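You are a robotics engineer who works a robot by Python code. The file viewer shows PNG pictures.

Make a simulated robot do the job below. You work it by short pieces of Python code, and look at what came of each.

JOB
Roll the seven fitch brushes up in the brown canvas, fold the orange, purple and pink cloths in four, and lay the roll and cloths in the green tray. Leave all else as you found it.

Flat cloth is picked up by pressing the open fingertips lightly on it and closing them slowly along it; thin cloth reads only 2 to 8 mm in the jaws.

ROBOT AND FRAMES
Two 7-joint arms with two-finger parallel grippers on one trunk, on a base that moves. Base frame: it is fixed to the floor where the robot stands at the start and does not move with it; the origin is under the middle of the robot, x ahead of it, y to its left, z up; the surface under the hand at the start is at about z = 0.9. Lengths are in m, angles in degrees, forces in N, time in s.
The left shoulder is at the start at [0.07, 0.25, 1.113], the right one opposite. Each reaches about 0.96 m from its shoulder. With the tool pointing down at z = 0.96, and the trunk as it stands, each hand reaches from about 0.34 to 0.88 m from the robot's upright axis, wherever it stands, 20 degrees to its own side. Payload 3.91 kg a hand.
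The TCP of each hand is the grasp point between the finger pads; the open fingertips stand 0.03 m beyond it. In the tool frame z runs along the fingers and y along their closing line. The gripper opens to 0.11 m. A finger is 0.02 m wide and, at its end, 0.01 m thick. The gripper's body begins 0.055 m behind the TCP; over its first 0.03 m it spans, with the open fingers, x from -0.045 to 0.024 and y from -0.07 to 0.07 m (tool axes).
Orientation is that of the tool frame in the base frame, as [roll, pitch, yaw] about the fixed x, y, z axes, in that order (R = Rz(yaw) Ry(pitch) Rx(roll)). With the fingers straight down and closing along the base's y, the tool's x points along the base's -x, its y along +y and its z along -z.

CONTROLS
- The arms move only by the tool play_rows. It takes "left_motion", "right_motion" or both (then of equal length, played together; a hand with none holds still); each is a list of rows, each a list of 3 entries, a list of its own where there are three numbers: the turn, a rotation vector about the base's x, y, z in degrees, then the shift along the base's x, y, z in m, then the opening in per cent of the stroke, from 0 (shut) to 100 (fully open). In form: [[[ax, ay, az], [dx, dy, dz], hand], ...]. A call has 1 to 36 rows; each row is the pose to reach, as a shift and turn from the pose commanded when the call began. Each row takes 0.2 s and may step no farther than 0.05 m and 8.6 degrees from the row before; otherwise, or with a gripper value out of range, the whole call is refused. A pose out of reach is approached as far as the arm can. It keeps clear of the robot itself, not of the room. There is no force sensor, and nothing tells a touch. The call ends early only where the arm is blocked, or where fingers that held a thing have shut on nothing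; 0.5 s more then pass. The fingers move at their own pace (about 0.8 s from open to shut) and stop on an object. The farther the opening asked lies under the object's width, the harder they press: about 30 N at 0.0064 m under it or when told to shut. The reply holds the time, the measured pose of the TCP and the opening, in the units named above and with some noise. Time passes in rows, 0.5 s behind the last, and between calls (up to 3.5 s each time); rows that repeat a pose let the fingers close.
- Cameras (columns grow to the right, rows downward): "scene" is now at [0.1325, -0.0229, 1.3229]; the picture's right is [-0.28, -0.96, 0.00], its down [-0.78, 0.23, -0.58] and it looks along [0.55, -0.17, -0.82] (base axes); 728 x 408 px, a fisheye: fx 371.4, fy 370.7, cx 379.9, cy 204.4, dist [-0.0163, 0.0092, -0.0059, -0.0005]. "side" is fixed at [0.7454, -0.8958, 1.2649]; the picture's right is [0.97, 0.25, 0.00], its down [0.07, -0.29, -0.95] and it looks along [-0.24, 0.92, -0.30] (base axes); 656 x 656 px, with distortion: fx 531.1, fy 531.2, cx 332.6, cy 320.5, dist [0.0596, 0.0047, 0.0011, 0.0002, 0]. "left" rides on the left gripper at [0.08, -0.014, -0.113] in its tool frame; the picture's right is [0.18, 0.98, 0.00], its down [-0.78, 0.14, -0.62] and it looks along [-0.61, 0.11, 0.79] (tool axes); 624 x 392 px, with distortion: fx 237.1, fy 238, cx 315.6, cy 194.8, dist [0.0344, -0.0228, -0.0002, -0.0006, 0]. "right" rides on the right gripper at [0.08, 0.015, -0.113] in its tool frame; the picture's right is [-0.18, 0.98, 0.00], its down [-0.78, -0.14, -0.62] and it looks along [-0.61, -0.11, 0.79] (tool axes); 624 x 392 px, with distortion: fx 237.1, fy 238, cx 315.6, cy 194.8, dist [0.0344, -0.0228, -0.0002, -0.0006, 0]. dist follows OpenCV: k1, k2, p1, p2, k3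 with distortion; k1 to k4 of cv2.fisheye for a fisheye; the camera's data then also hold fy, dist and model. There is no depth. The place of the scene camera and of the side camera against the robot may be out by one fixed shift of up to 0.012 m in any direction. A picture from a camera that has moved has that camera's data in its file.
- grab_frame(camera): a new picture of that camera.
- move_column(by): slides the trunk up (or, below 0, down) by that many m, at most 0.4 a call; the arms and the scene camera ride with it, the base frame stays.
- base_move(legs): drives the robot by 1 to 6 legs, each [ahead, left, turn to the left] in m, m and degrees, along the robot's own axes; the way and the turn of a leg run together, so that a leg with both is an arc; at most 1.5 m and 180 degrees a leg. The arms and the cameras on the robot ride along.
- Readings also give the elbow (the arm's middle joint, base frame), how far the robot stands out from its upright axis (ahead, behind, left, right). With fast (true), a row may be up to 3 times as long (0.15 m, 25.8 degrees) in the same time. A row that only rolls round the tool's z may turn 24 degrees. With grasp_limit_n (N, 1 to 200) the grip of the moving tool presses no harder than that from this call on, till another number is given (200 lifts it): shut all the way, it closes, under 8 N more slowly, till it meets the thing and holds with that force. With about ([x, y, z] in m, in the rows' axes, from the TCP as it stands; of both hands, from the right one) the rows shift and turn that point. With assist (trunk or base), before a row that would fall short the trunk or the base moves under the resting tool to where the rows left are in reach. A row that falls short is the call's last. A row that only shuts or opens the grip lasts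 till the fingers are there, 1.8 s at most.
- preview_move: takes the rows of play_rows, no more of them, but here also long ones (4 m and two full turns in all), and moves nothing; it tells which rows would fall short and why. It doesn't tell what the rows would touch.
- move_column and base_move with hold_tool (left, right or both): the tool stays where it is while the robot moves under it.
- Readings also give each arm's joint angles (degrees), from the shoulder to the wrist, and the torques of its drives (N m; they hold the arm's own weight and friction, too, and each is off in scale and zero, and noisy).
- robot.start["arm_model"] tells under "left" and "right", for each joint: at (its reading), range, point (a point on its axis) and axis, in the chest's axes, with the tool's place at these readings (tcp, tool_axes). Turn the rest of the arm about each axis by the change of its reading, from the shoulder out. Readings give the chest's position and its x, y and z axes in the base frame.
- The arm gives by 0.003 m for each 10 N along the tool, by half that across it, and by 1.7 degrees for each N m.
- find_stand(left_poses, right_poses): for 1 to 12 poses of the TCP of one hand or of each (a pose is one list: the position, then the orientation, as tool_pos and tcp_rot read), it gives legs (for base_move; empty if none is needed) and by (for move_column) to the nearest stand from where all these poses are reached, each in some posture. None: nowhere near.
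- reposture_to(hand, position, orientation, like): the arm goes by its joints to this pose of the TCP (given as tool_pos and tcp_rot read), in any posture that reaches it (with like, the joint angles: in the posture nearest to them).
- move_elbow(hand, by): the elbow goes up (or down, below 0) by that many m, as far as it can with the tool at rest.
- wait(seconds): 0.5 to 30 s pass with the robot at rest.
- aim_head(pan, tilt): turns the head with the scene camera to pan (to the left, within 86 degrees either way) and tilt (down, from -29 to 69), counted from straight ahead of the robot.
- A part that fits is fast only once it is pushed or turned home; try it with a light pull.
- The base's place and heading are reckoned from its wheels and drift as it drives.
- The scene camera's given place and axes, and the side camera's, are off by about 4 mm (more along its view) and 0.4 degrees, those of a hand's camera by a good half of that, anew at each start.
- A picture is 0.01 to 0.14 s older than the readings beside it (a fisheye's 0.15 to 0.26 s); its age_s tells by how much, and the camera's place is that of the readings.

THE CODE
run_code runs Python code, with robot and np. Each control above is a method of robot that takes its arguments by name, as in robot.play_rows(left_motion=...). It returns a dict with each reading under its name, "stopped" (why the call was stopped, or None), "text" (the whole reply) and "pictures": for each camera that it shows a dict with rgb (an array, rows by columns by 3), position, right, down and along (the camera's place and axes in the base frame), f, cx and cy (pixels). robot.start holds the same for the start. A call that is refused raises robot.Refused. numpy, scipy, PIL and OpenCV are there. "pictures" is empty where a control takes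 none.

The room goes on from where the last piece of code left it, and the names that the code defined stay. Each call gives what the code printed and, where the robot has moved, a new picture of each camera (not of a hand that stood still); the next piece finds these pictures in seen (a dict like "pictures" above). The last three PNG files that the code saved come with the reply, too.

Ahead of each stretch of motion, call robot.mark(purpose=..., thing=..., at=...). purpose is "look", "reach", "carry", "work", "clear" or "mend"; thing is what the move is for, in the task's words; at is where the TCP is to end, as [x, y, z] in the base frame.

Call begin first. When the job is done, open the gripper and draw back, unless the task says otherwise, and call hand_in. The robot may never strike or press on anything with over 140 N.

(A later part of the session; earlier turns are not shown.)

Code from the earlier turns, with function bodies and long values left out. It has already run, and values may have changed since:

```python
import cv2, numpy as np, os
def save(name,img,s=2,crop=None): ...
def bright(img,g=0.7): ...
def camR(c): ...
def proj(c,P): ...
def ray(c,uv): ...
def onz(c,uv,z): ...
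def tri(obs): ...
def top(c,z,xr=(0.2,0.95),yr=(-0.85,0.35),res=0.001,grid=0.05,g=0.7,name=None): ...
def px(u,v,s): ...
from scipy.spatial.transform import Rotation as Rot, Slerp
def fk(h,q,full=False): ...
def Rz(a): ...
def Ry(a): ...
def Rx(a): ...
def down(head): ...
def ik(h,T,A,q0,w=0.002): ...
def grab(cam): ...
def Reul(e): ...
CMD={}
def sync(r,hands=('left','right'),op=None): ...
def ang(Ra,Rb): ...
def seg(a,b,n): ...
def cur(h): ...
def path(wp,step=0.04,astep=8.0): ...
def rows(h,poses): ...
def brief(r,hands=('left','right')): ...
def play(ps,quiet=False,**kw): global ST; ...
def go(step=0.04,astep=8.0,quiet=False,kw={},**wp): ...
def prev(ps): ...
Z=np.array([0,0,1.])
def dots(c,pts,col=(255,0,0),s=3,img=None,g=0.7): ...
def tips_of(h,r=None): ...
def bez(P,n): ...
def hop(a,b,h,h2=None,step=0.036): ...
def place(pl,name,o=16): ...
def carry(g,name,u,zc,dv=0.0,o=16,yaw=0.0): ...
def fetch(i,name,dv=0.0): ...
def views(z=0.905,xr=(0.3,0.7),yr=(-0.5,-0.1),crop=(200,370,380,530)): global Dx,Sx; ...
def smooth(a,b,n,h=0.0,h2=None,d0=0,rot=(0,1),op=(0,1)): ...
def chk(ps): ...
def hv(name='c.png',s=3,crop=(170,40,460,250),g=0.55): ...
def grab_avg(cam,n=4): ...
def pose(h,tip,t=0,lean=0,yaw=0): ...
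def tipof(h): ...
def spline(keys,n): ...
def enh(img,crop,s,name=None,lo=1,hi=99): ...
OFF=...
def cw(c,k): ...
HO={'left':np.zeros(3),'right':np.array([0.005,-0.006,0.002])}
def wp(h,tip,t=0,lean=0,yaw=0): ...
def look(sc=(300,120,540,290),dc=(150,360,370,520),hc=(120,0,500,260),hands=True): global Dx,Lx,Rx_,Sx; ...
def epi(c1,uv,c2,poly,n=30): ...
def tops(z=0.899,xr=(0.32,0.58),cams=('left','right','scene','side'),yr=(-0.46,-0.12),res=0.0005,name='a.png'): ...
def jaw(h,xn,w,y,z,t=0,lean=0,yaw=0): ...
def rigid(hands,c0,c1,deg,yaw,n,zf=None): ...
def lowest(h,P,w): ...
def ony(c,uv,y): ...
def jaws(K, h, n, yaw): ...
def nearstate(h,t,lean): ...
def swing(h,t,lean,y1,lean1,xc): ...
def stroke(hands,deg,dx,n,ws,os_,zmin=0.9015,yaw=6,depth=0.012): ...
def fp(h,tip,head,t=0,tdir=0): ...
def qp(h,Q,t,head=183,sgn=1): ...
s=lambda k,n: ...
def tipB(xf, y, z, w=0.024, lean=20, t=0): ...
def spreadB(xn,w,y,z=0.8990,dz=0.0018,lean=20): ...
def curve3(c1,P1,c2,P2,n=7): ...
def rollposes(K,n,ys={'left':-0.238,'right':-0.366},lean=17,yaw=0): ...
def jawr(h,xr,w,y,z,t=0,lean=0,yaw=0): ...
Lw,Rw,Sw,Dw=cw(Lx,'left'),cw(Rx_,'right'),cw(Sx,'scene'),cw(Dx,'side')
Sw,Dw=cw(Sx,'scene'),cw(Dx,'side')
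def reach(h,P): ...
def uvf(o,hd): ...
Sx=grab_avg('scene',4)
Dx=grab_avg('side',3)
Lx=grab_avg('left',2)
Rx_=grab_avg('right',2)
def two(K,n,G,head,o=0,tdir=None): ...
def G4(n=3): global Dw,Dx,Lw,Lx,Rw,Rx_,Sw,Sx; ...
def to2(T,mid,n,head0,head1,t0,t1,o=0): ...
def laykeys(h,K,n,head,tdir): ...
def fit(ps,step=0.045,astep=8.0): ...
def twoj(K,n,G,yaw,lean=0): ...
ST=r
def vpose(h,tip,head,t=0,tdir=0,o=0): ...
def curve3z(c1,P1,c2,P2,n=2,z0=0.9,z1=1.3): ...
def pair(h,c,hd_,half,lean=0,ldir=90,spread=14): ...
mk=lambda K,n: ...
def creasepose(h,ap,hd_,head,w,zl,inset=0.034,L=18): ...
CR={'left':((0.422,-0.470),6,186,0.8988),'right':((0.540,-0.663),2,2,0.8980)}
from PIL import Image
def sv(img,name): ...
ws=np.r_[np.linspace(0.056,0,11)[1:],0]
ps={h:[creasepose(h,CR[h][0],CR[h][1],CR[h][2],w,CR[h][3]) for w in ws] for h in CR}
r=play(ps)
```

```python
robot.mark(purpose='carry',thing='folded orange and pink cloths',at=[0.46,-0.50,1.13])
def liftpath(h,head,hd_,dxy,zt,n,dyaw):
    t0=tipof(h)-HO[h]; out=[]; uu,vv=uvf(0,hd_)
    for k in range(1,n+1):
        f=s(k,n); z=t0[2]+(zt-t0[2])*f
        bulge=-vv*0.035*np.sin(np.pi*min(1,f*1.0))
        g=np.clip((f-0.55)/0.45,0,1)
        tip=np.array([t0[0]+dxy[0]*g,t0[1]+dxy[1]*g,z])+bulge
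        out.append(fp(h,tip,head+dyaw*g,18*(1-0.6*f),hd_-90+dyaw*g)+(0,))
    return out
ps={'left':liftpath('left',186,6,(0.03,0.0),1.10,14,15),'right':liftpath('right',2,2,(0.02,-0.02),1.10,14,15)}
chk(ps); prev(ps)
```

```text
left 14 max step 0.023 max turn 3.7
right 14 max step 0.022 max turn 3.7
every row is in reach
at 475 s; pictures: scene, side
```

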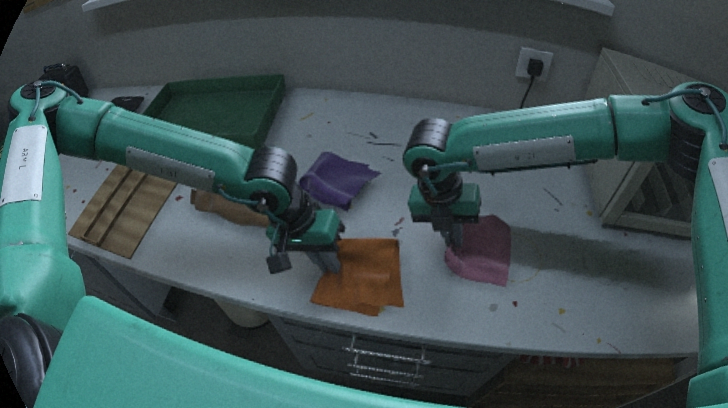

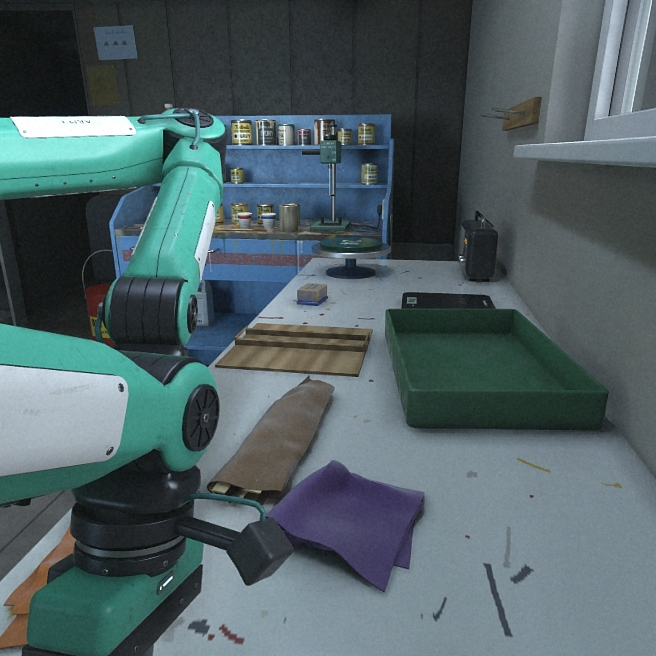

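```python
PS=ps
r=play({h:PS[h][:6] for h in PS})
G4(3)
sv(np.vstack([enh(Lx['rgb'],(0,0,624,280),1.7),enh(Rx_['rgb'],(0,0,624,280),1.7)]),'hands.png'); enh(Sx['rgb'],(220,130,560,340),3.5,'a.png')
```

```text
left [ 0.4281 -0.5286  1.0082] [-166.3, -0.3, -174.1] open 0.0034 err [-0.0001  0.0008  0.0002] aerr 0.3 q [107.2, 45.0, -118.6, 130.8, -89.3, 56.4, -97.5] tq [18.56, -2.0, 6.46, 0.95, -0.06, -0.25, 0.05]
right [ 0.5477 -0.7277  1.0101] [166.0, 0.2, 2.1] open 0.0032 err [0.0006 0.001  0.0006] aerr 0.3 q [103.3, 20.1, -113.0, 104.7, -83.4, 83.2, 84.5] tq [21.1, 0.83, 9.18, -0.63, 0.04, 0.16, -0.01]
at 477 s; pictures: scene, right, left, side, hands.png, a.png
```

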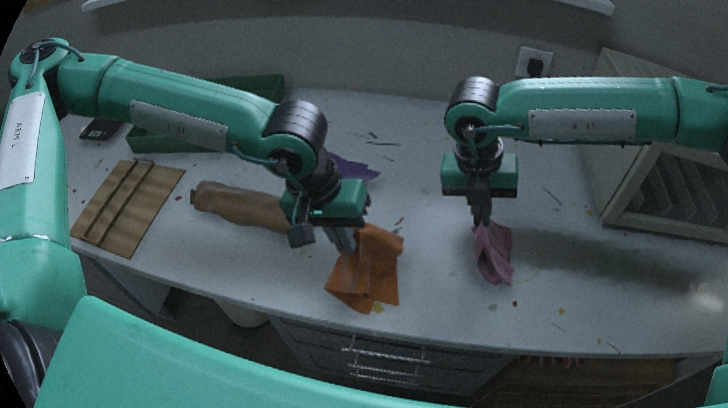

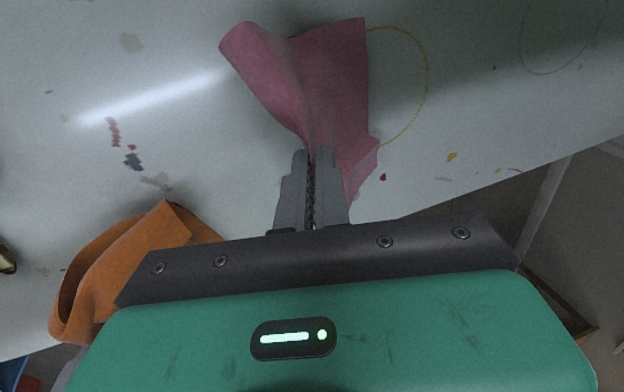

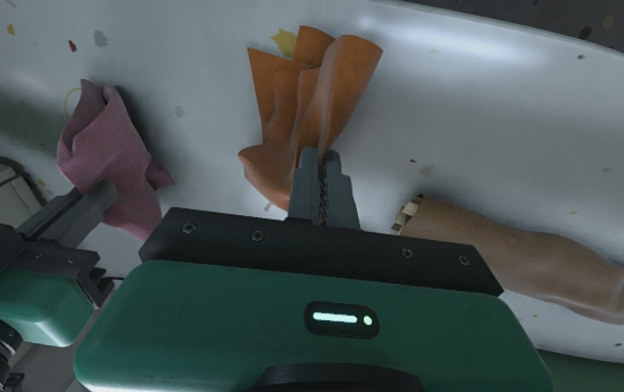

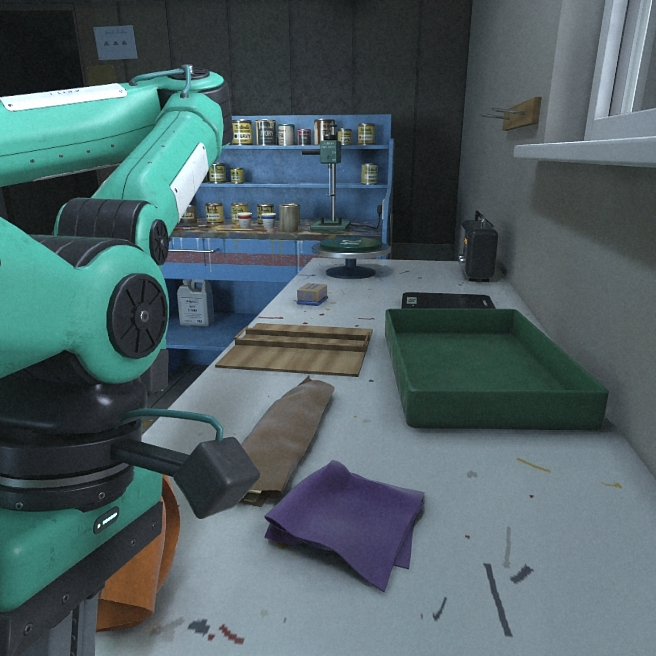

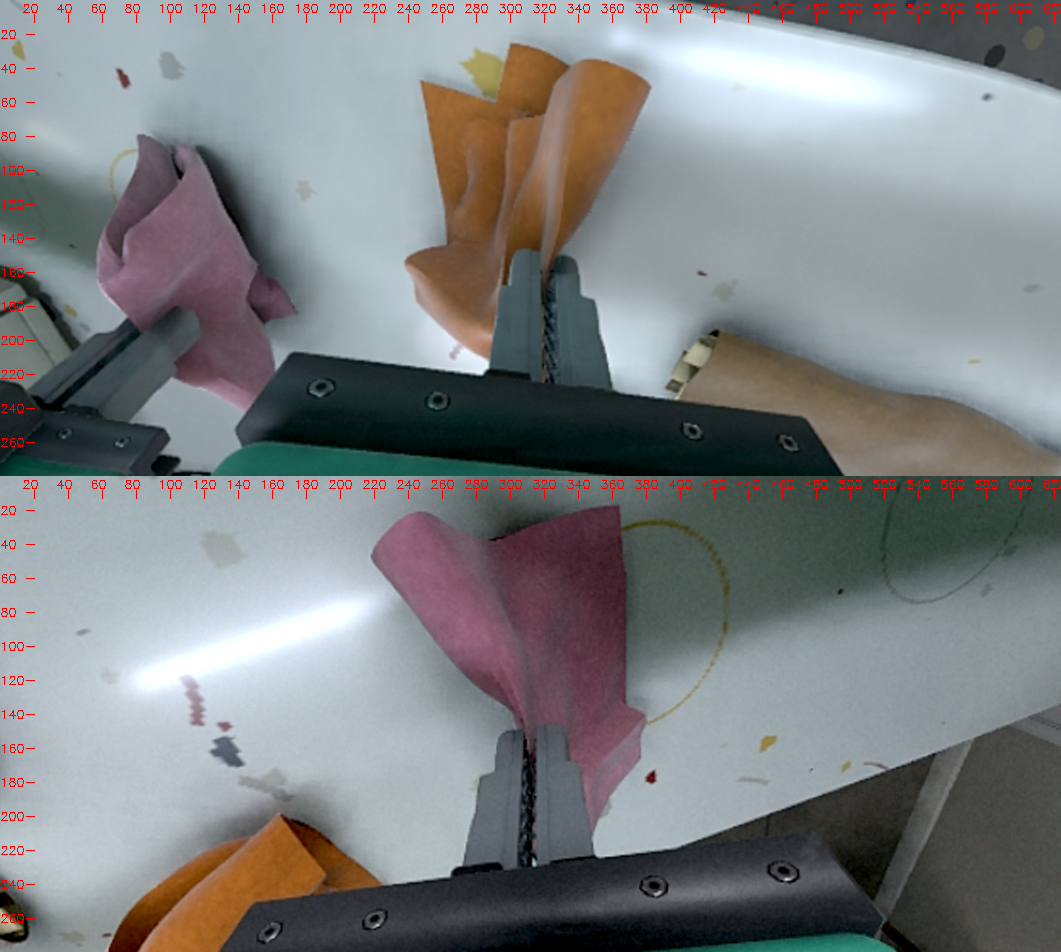

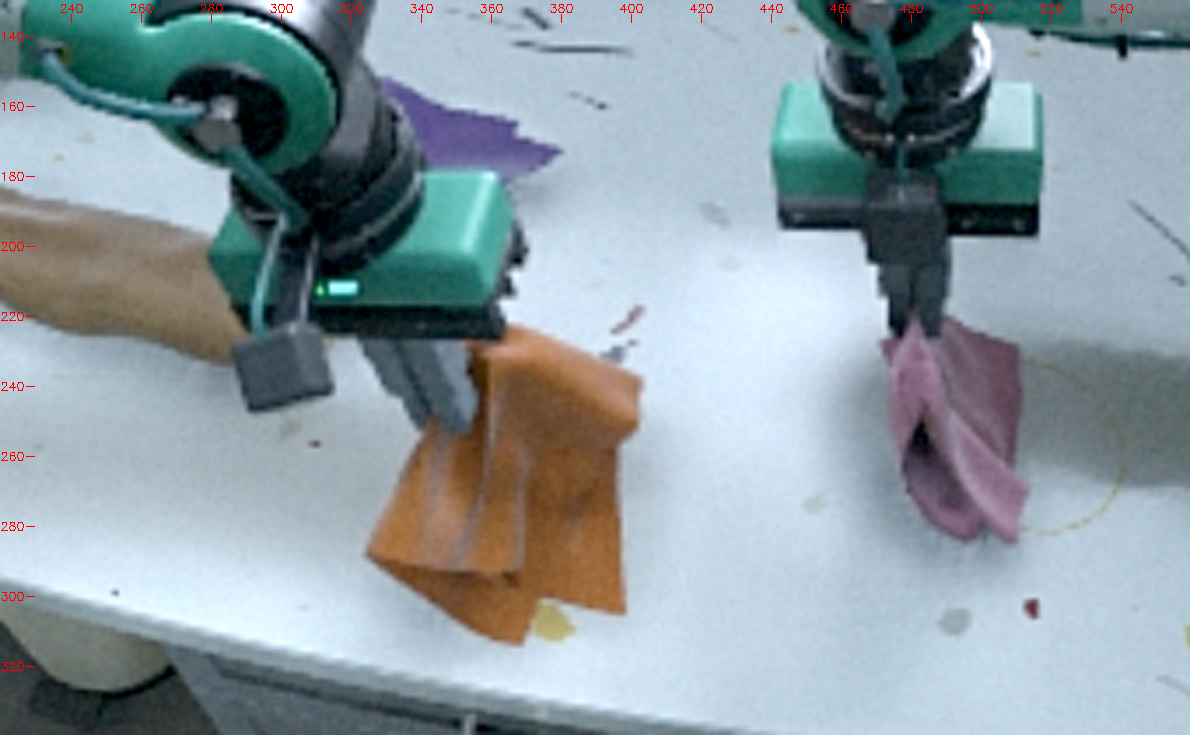

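```python
r=play({h:PS[h][6:] for h in PS})
G4(3)
sv(np.vstack([enh(Lx['rgb'],(0,0,624,280),1.7),enh(Rx_['rgb'],(0,0,624,280),1.7)]),'hands.png'); enh(Sx['rgb'],(260,110,600,320),3.5,'a.png')
```

```text
left [ 0.4544 -0.4993  1.1299] [-172.5, 0.0, -159.1] open 0.0034 err [0.0002 0.001  0.0001] aerr 0.3 q [120.8, 46.8, -112.2, 126.7, -72.8, 71.4, -90.6] tq [18.51, -3.6, 7.06, -1.65, 0.04, 0.03, 0.02]
right [ 0.5653 -0.7186  1.1324] [172.8, 0.3, 16.9] open 0.0032 err [0.0002 0.0008 0.0006] aerr 0.3 q [110.8, 24.1, -103.7, 103.2, -75.6, 87.8, 64.4] tq [21.81, -0.01, 8.94, -2.77, -0.06, 0.08, -0.05]
at 480 s; pictures: scene, right, left, side, hands.png, a.png
```

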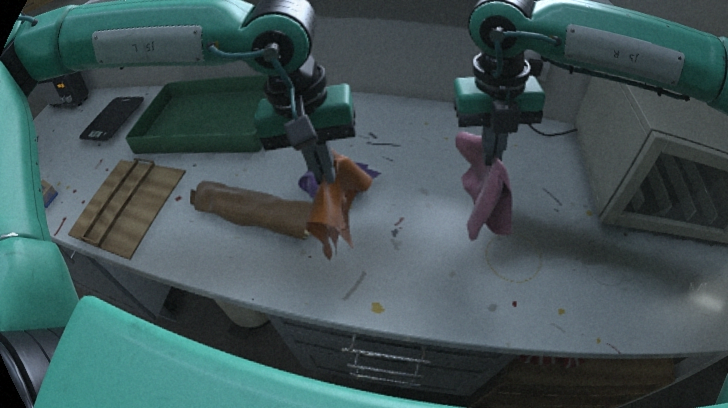

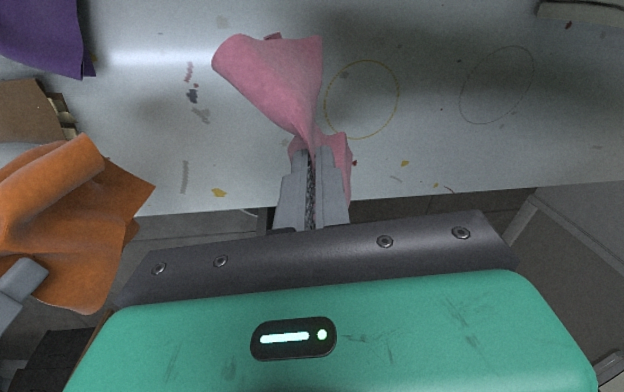

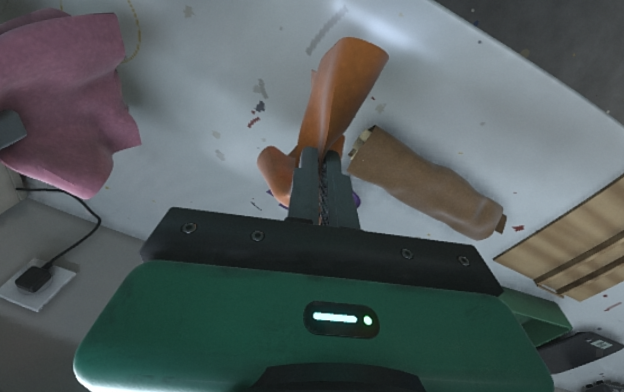

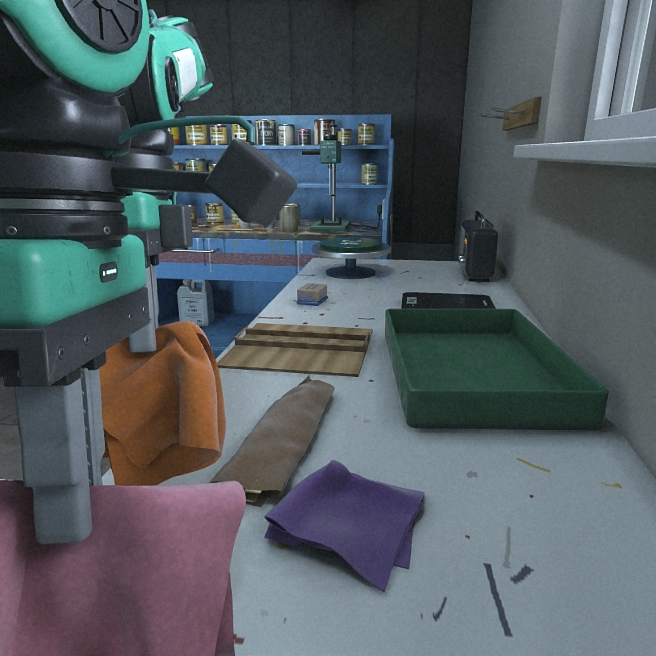

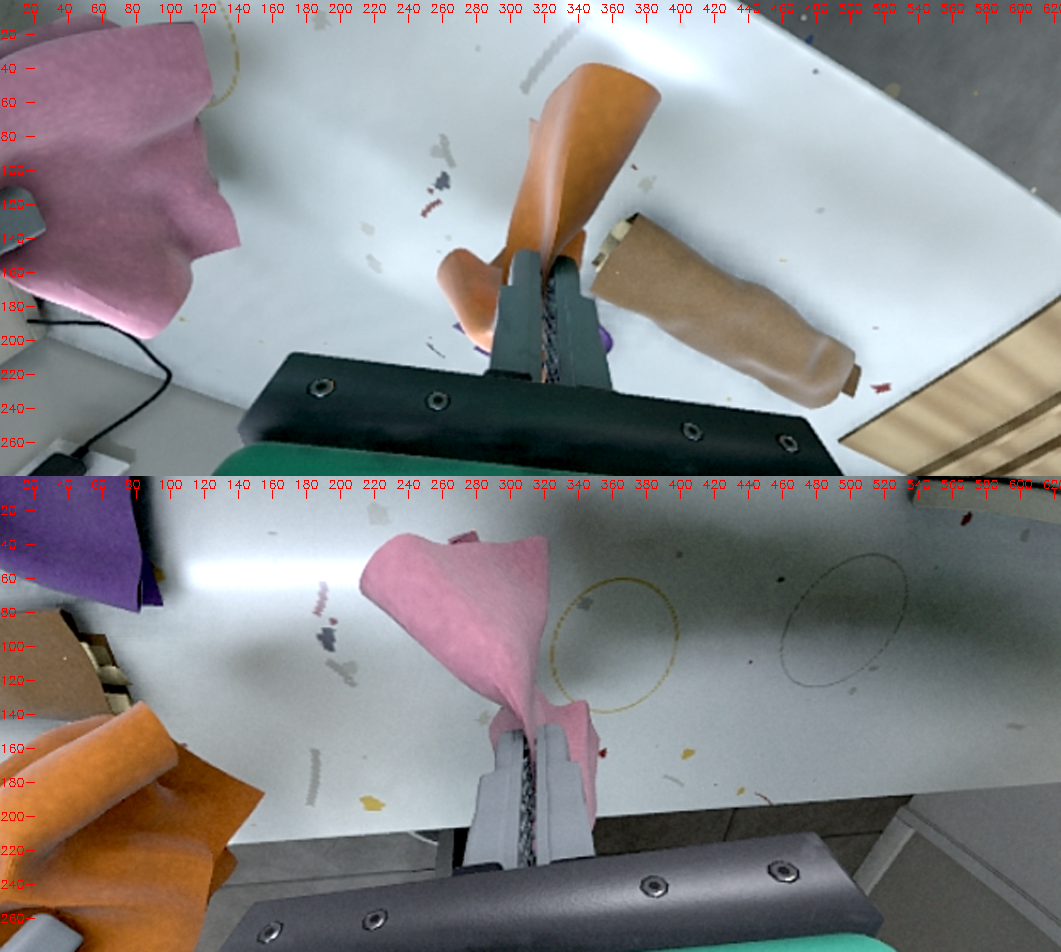

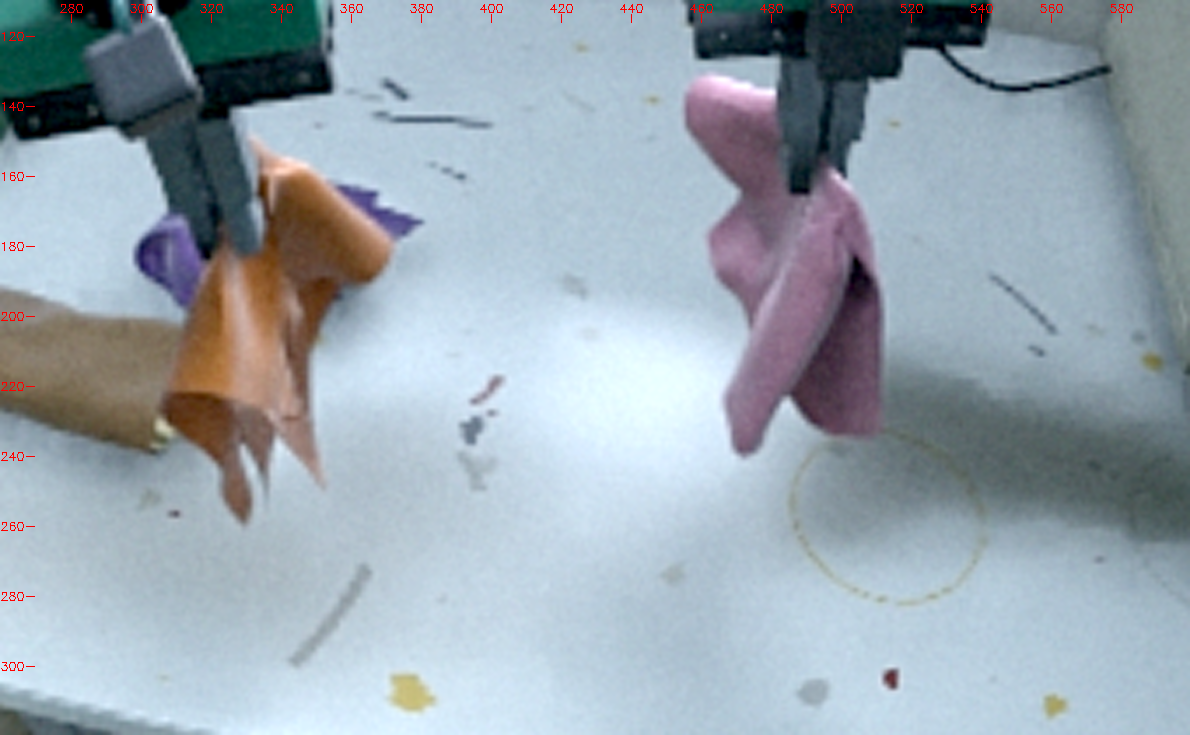

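```python
for uv in [(60,248),(140,275),(250,306),(380,334),(480,347),(600,355),(690,356)]:
    print(uv,onz(Sw,np.array(uv,float),0.897).round(3))
TC=np.array([0.744,0.001,0.0]); TU,TV=uvf(0,13.5)
def T(u,v,z): return TC+TU*u+TV*v+Z*z
def shifted(P,d): return (P[0]-np.array([d[0],d[1],0]),P[1],0)
hd0=np.radians(5.3)
for ahead,left in [(0.0,0.61),(0.02,0.62),(0.03,0.66)]:
    d=np.array([ahead*np.cos(hd0)-left*np.sin(hd0),ahead*np.sin(hd0)+left*np.cos(hd0)])
    print('base',np.array([0.0215,-0.7036])+d)
    for h,v in (('left',0.10),('right',-0.11)):
        for u,z,t in ((0.10,1.06,35),(0.10,1.02,35),(0.05,0.95,30),(-0.02,0.915,20)):
            print(h,u,z,t,reach(h,shifted(wp(h,T(u,v,z),t,0,13.5),d))[:110])
```

```text
(60, 248) [0.228 0.159 0.897]
(140, 275) [ 0.274 -0.136  0.897]
(250, 306) [ 0.309 -0.392  0.897]
(380, 334) [ 0.336 -0.615  0.897]
(480, 347) [ 0.357 -0.775  0.897]
(600, 355) [ 0.383 -0.995  0.897]
(690, 356) [ 0.406 -1.222  0.897]
base [-0.0348 -0.0962]
left 0.1 1.06 35 every row is in reach
left 0.1 1.02 35 every row is in reach
left 0.05 0.95 30 every row is in reach
left -0.02 0.915 20 every row is in reach
right 0.1 1.06 35 every row is in reach
right 0.1 1.02 35 every row is in reach
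right 0.05 0.95 30 every row is in reach
right -0.02 0.915 20 every row is in reach
base [-0.0159 -0.0844]
left 0.1 1.06 35 every row is in reach
left 0.1 1.02 35 every row is in reach
left 0.05 0.95 30 every row is in reach
left -0.02 0.915 20 every row is in reach
right 0.1 1.06 35 every row is in reach
right 0.1 1.02 35 every row is in reach
right 0.05 0.95 30 every row is in reach
right -0.02 0.915 20 every row is in reach
base [-0.0096 -0.0437]
left 0.1 1.06 35 every row is in reach
left 0.1 1.02 35 every row is in reach
left 0.05 0.95 30 every row is in reach
left -0.02 0.915 20 every row is in reach
right 0.1 1.06 35 every row is in reach
right 0.1 1.02 35 every row is in reach
right 0.05 0.95 30 every row is in reach
right -0.02 0.915 20 every row is in reach
at 480 s; pictures: scene, side
```

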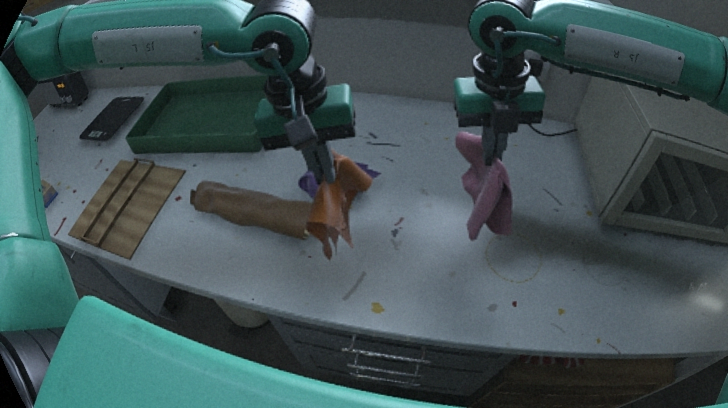

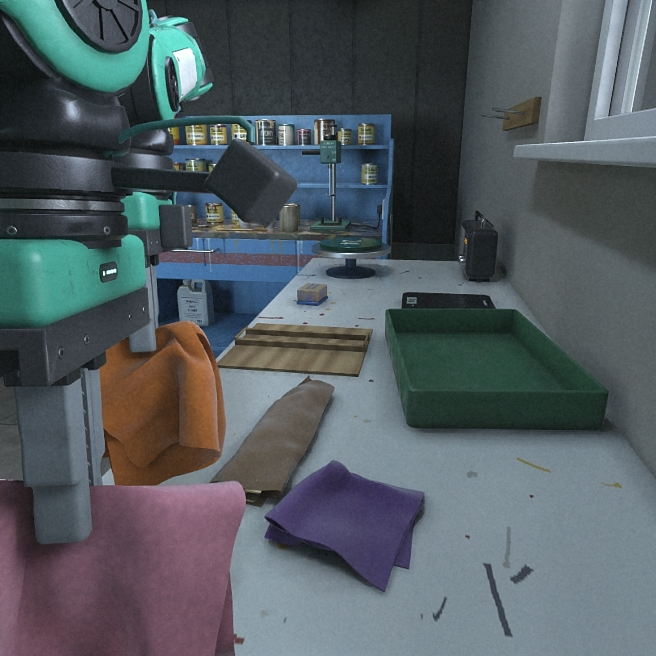

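```python
robot.mark(purpose='carry',thing='folded orange and pink cloths to the green tray',at=[0.40,0.108,1.13])
r=robot.base_move(legs=[[0.0,0.61,0.0]]); ST=r; sync(r); print(r['text'])
G4(3)
sv(np.vstack([enh(Lx['rgb'],(0,0,624,392),1.5),enh(Rx_['rgb'],(0,0,624,392),1.5)]),'hands.png'); enh(Sx['rgb'],(160,40,600,320),2.7,'a.png'); enh(Dx['rgb'],(160,200,640,500),2.5,'b.png')
```

```text
time_s: 483.6
left_tool_pos: [0.3966, 0.1036, 1.1295]
left_tcp_rot: [-172.9, 0.0, -158.9]
left_opening: 0.0034
left_joint angles: [120.8, 46.6, -112.2, 126.6, -72.7, 71.7, -90.5]
left_joint torques: [18.03, -3.44, 6.84, -1.94, -0.04, -0.17, 0.0]
left_elbow: [0.2311, 0.455, 1.386]
right_tool_pos: [0.509, -0.1156, 1.1323]
right_tcp_rot: [172.7, 0.3, 17.1]
right_opening: 0.0032
right_joint angles: [110.8, 24.1, -103.7, 103.2, -75.6, 87.8, 64.5]
right_joint torques: [21.68, 0.13, 9.65, -1.93, 0.02, 0.1, -0.09]
right_elbow: [0.4239, -0.454, 1.3729]
trunk travel left (down, up): [-0.68, 0.26]
robot x, y, heading: [-0.0318, -0.1076, 5.6]
stands out: [0.64, 0.29, 0.61, 0.46]
chest position: [-0.0301, -0.101, 1.2449]
chest axes: [[0.9948, 0.1016, -0.0039], [-0.1016, 0.9948, -0.0012], [0.0037, 0.0016, 1.0]]
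head pan, tilt: [11.9, 49.9]
at 485 s; pictures: scene, right, left, side, hands.png, a.png, b.png
```

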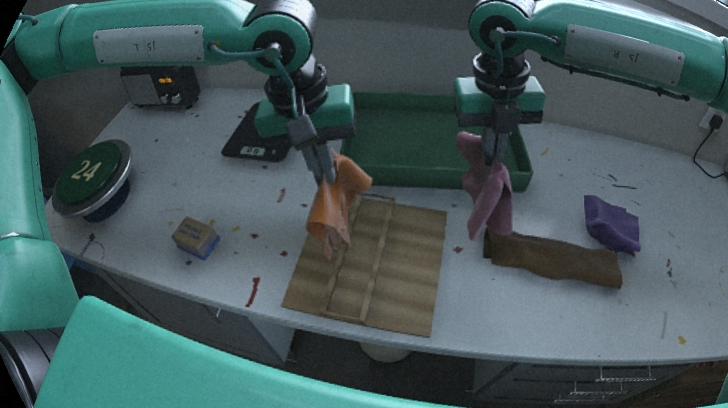

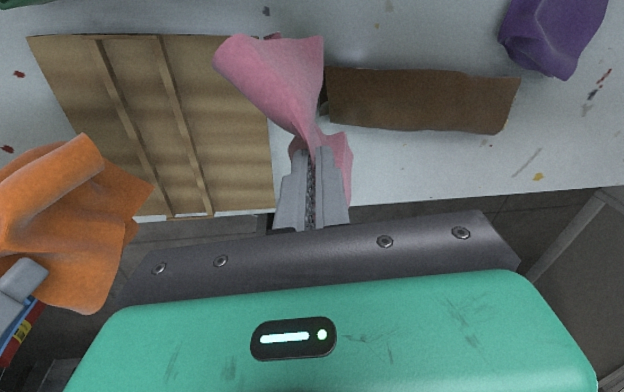

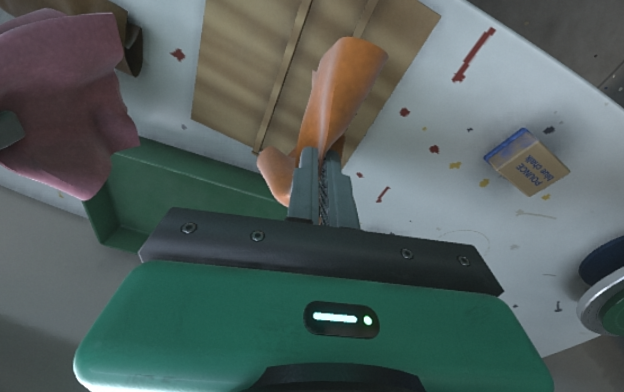

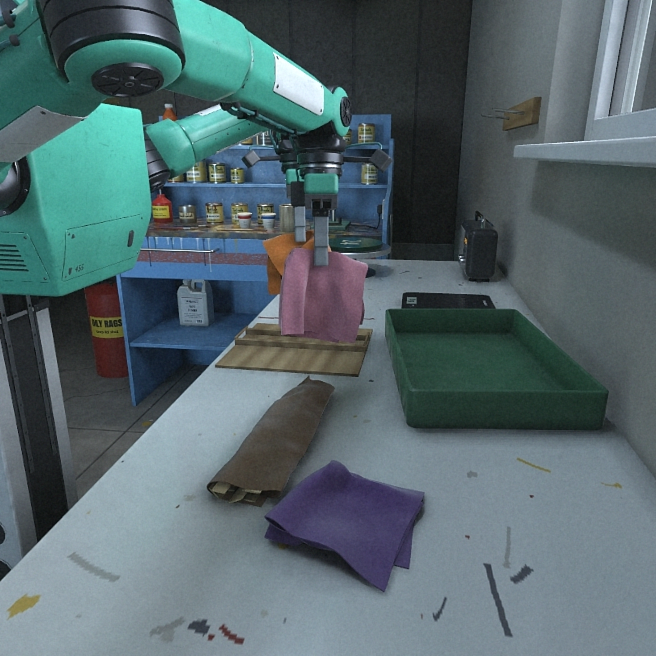

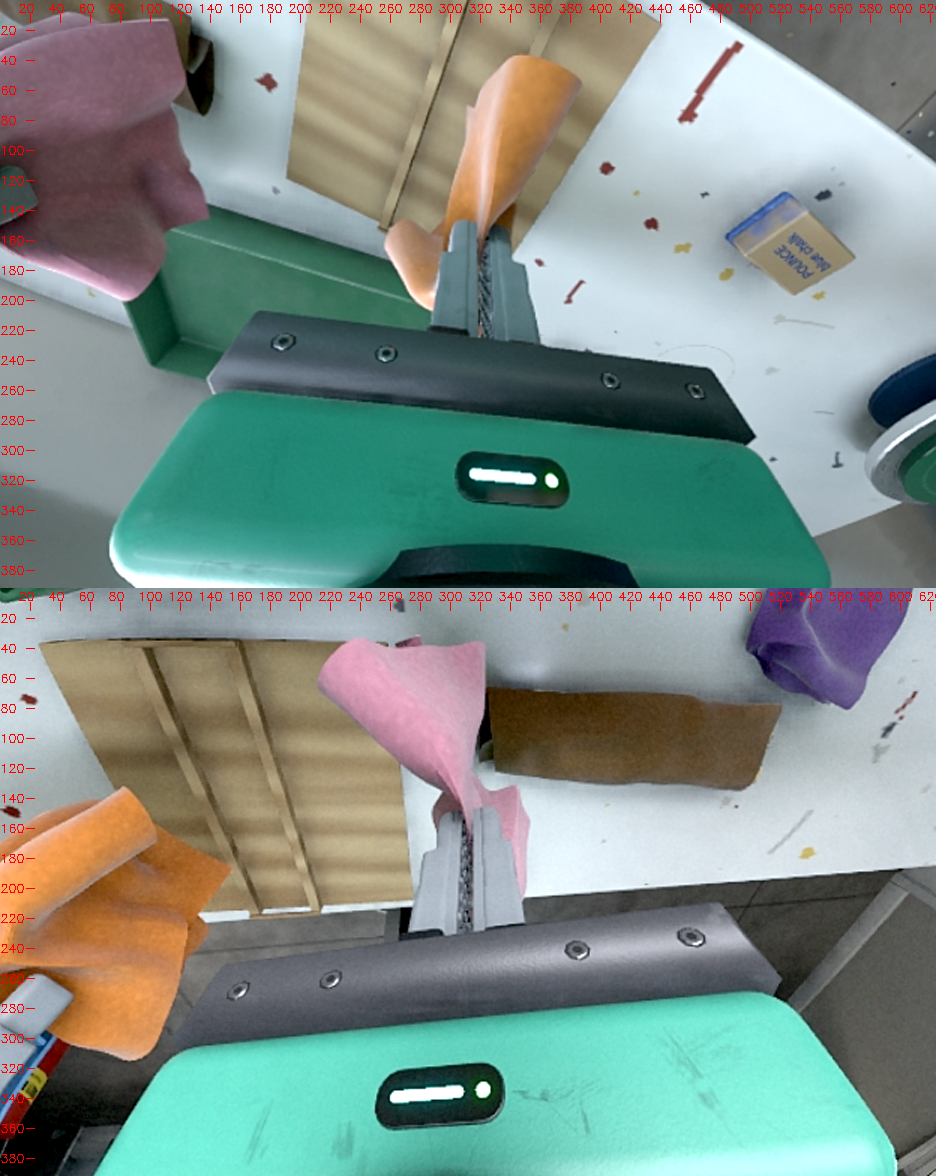

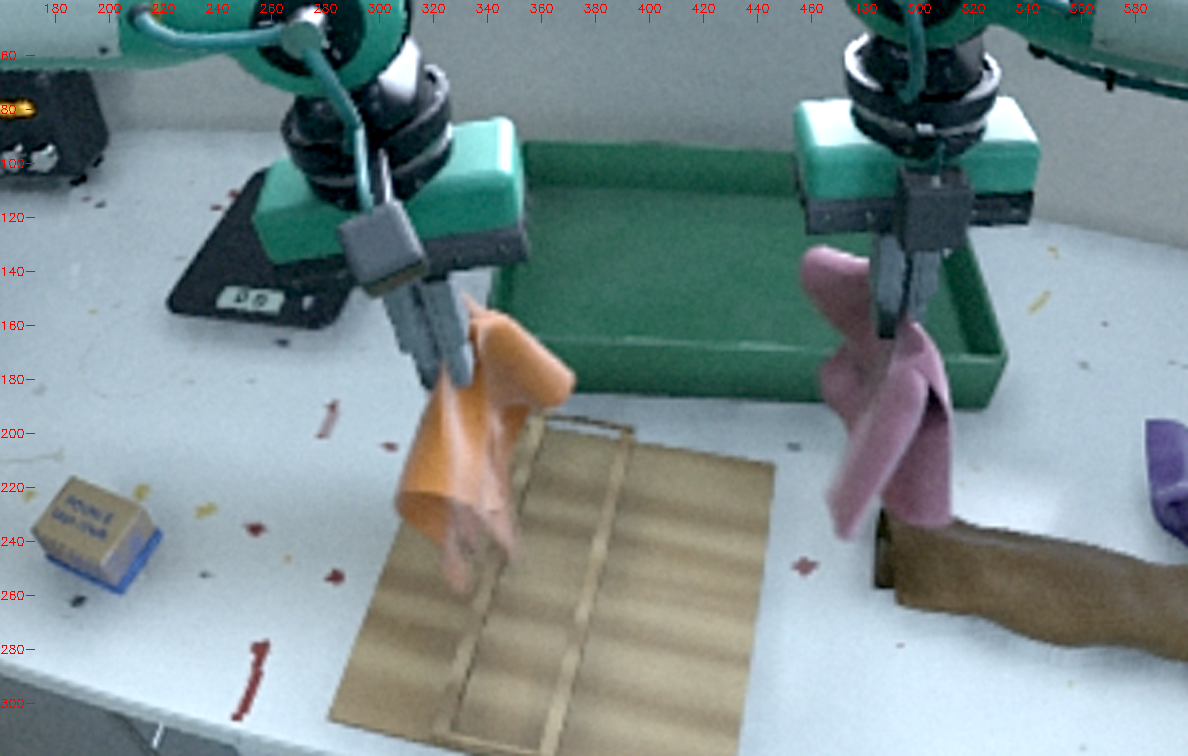

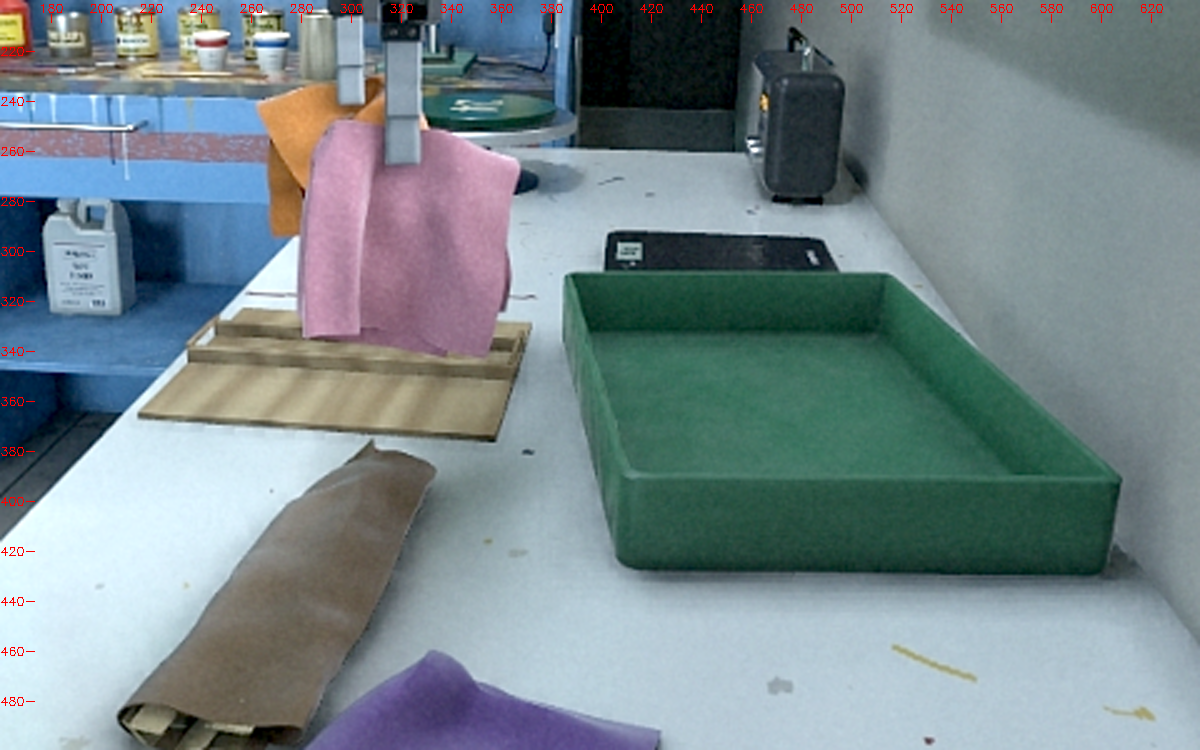

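```python
TR=np.array([[0.571,0.158,0.955],[0.662,-0.219,0.955],[0.916,-0.158,0.955],[0.827,0.223,0.955]])
def overlay(c,crop,sc,polys=(),pts=(),name=None):
    im=enh(c['rgb'],crop,sc); im=np.ascontiguousarray(im)
    def px(P): uv=proj(c,np.array(P,float)); return (uv-np.array(crop[:2])+0.5)*sc
    for Q in polys:
        Q=np.array(Q); L=np.vstack([np.linspace(Q[i],Q[(i+1)%len(Q)],12) for i in range(len(Q))])
        for a in px(L): cv2.circle(im,(int(a[0]),int(a[1])),1,(255,255,0),-1)
    for a in (px(pts) if len(pts) else []): cv2.drawMarker(im,(int(a[0]),int(a[1])),(255,0,0),cv2.MARKER_CROSS,14,1)
    if name: sv(im,name)
    return im
tips=[tipof(h)-HO[h] for h in ('left','right')]
overlay(Sw,(300,70,560,210),4.5,[TR],tips,'a.png'); overlay(Dw,(250,200,630,450),3,[TR],tips,'b.png'); overlay(Lw,(50,100,330,280),4,[TR],tips,'c.png')
print(tips,OFF)
```

```text
[array([0.3979, 0.1001, 1.0997]), array([ 0.505 , -0.1133,  1.1005])] {'scene': array([-0.016, -0.005, -0.002]), 'side': array([-0.021,  0.   , -0.002]), 'left': array([0., 0., 0.]), 'right': array([-0.005,  0.006, -0.002])}
at 485 s; pictures: a.png, b.png, c.png
```

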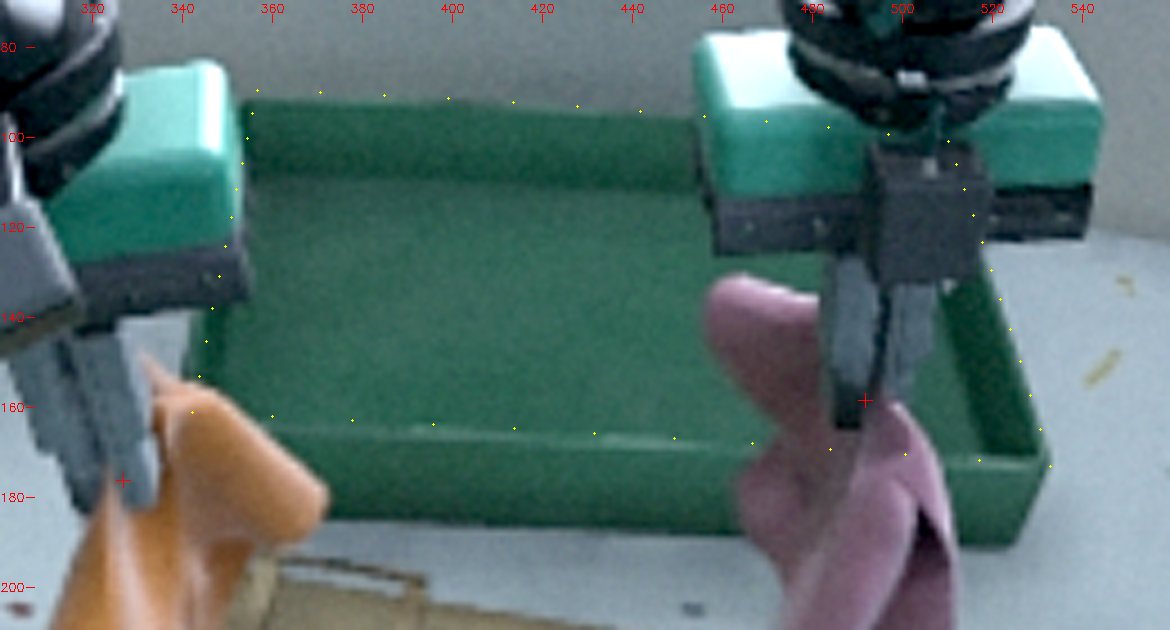

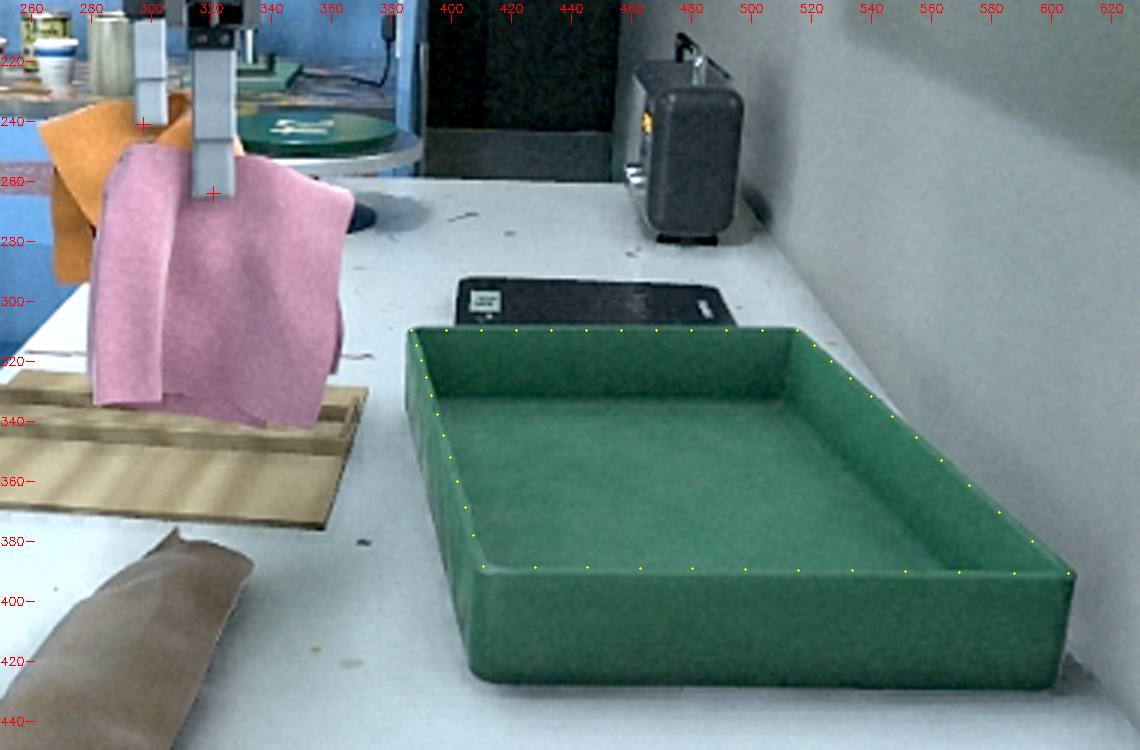

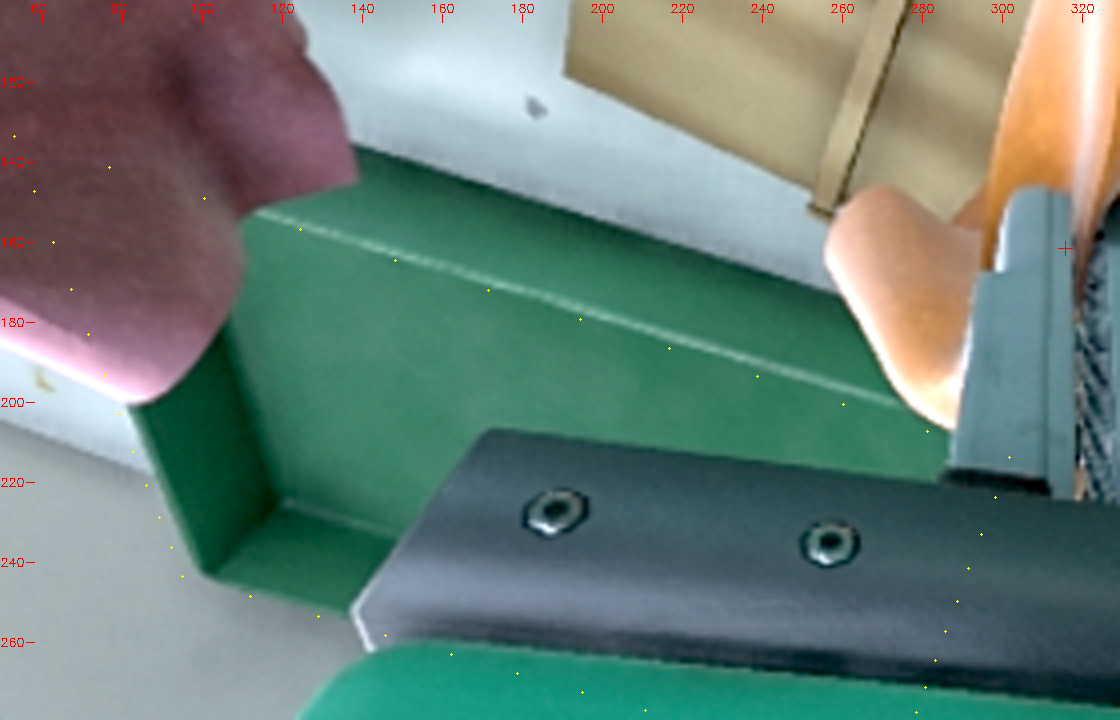

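```python
TC=np.array([0.740,0.007,0.0]); TR=TR+np.array([-0.004,0.006,0])
print([ony(Dw,np.array(uv,float),-0.113).round(3) for uv in [(321,265),(355,342),(282,334),(366,264),(290,250)]])
def sillclear(h,P):
    p,R=P[0]-HO[h],P[1]
    Q=[[x,sy*0.075,z] for x in(-0.03,0.03) for sy in(-1,1) for z in(-0.055,-0.125)]+[[0.105,sy*0.035,z] for sy in(-1,1) for z in(-0.10,-0.14)]
    Q+=[[0.058*np.cos(a),0.058*np.sin(a),z] for a in np.linspace(0,2*np.pi,12,endpoint=False) for z in(-0.15,-0.194,-0.24)]
    W=p+np.array(Q)@R.T; xs=0.816+(0.2-W[:,1])*0.089
    dx=np.maximum(xs-W[:,0],0); dz=np.maximum(np.maximum(1.245-W[:,2],W[:,2]-1.278),0)
    return float(np.hypot(dx,dz).min())
def rimclear(h,P,w=0.0):
    """least distance of fingers/body to the tray walls"""
    p,R=P[0]-HO[h],P[1]
    Q=[[x,sy*y,z] for x in np.linspace(-0.026,0.026,3) for sy in(-1,1) for y in np.linspace(0,0.072,10) for z in(-0.055,-0.07,-0.09,-0.11)]+[[-0.045,sy*0.02,-0.055] for sy in(-1,1)]
    Q+=[[sx*0.011,sy*(w/2+t),z] for sx in(-1,1) for sy in(-1,1) for t,z in((0.01,0.03),(0.011,0.018),(0.015,0.008),(0.018,-0.01),(0.02,-0.025),(0.024,-0.04),(0.025,-0.055))]
    W=p+np.array(Q)@R.T-TC; u=W@TU; v=W@TV; dz=np.maximum(W[:,2]-0.956,0)
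    du=np.abs(np.abs(u)-0.129)-0.003; dv=np.abs(np.abs(v)-0.1915)-0.003
    d1=np.hypot(np.hypot(np.maximum(du,0),np.maximum(np.abs(v)-0.195,0)),dz); d2=np.hypot(np.hypot(np.maximum(dv,0),np.maximum(np.abs(u)-0.132,0)),dz)
    return float(min(d1.min(),d2.min()))
VV={'left':0.105,'right':-0.113}; ZH={'left':1.065,'right':1.045}
def carry(h,n=22):
    a=cur(h); b=wp(h,T(0.092,VV[h],ZH[h]),30,4,13.5); t0=tipof(h); t1=b[0]+0.03*b[1][:,2]
    rv=Rot.from_matrix(b[1]@a[1].T).as_rotvec(); out=[]
    for k in range(1,n+1):
        f=s(k,n); g=np.clip((f-0.62)/0.38,0,1); g=g*g*(3-2*g); fr=min(1,s(k,n)*1.1)
        tip=t0+(t1-t0)*f; tip[2]=t0[2]+0.012*np.sin(np.pi*min(1,f/0.9))+(t1[2]-t0[2])*g
        R=Rot.from_rotvec(rv*fr).as_matrix()@a[1]; out.append((tip-0.03*R[:,2],R,0))
    return out
ps={h:carry(h) for h in VV}; chk(ps); prev(ps)
for h in ps:
    print(h,[(round(float((P[0]+0.03*P[1][:,2]-HO[h]-TC)@TU),3),round(float((P[0]+0.03*P[1][:,2])[2]),3),round(sillclear(h,P),3)) for P in ps[h][8:]])
cam=lambda h,P:P[0]-HO[h]+P[1]@np.array([0.08,0,-0.113])
print([round(float(np.linalg.norm(cam('left',a)-cam('right',b))),3) for a,b in zip(ps['left'],ps['right'])])
```

```text
[array([ 0.506, -0.113,  1.099]), array([ 0.561, -0.113,  0.977]), array([ 0.438, -0.113,  0.98 ]), array([ 0.576, -0.113,  1.104]), array([ 0.456, -0.113,  1.12 ])]
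left 22 max step 0.028 max turn 6.6
right 22 max step 0.026 max turn 7.1
every row is in reach
left [(-0.166, 1.111, 0.229), (-0.138, 1.112, 0.202), (-0.109, 1.112, 0.176), (-0.081, 1.111, 0.15), (-0.053, 1.109, 0.127), (-0.026, 1.102, 0.106), (-0.001, 1.093, 0.091), (0.022, 1.083, 0.081), (0.043, 1.074, 0.072), (0.06, 1.069, 0.06), (0.074, 1.066, 0.047), (0.084, 1.065, 0.037), (0.09, 1.065, 0.031), (0.092, 1.065, 0.029)]
right [(-0.131, 1.114, 0.149), (-0.107, 1.115, 0.137), (-0.082, 1.114, 0.118), (-0.058, 1.113, 0.097), (-0.033, 1.111, 0.077), (-0.01, 1.102, 0.063), (0.012, 1.089, 0.059), (0.032, 1.074, 0.051), (0.049, 1.061, 0.037), (0.064, 1.053, 0.03), (0.076, 1.049, 0.029), (0.085, 1.047, 0.028), (0.09, 1.047, 0.027), (0.092, 1.047, 0.027)]
[0.304, 0.3, 0.294, 0.285, 0.273, 0.259, 0.243, 0.225, 0.206, 0.185, 0.164, 0.143, 0.124, 0.107, 0.094, 0.086, 0.082, 0.082, 0.081, 0.081, 0.081, 0.081]
at 485 s; pictures: scene, side
```

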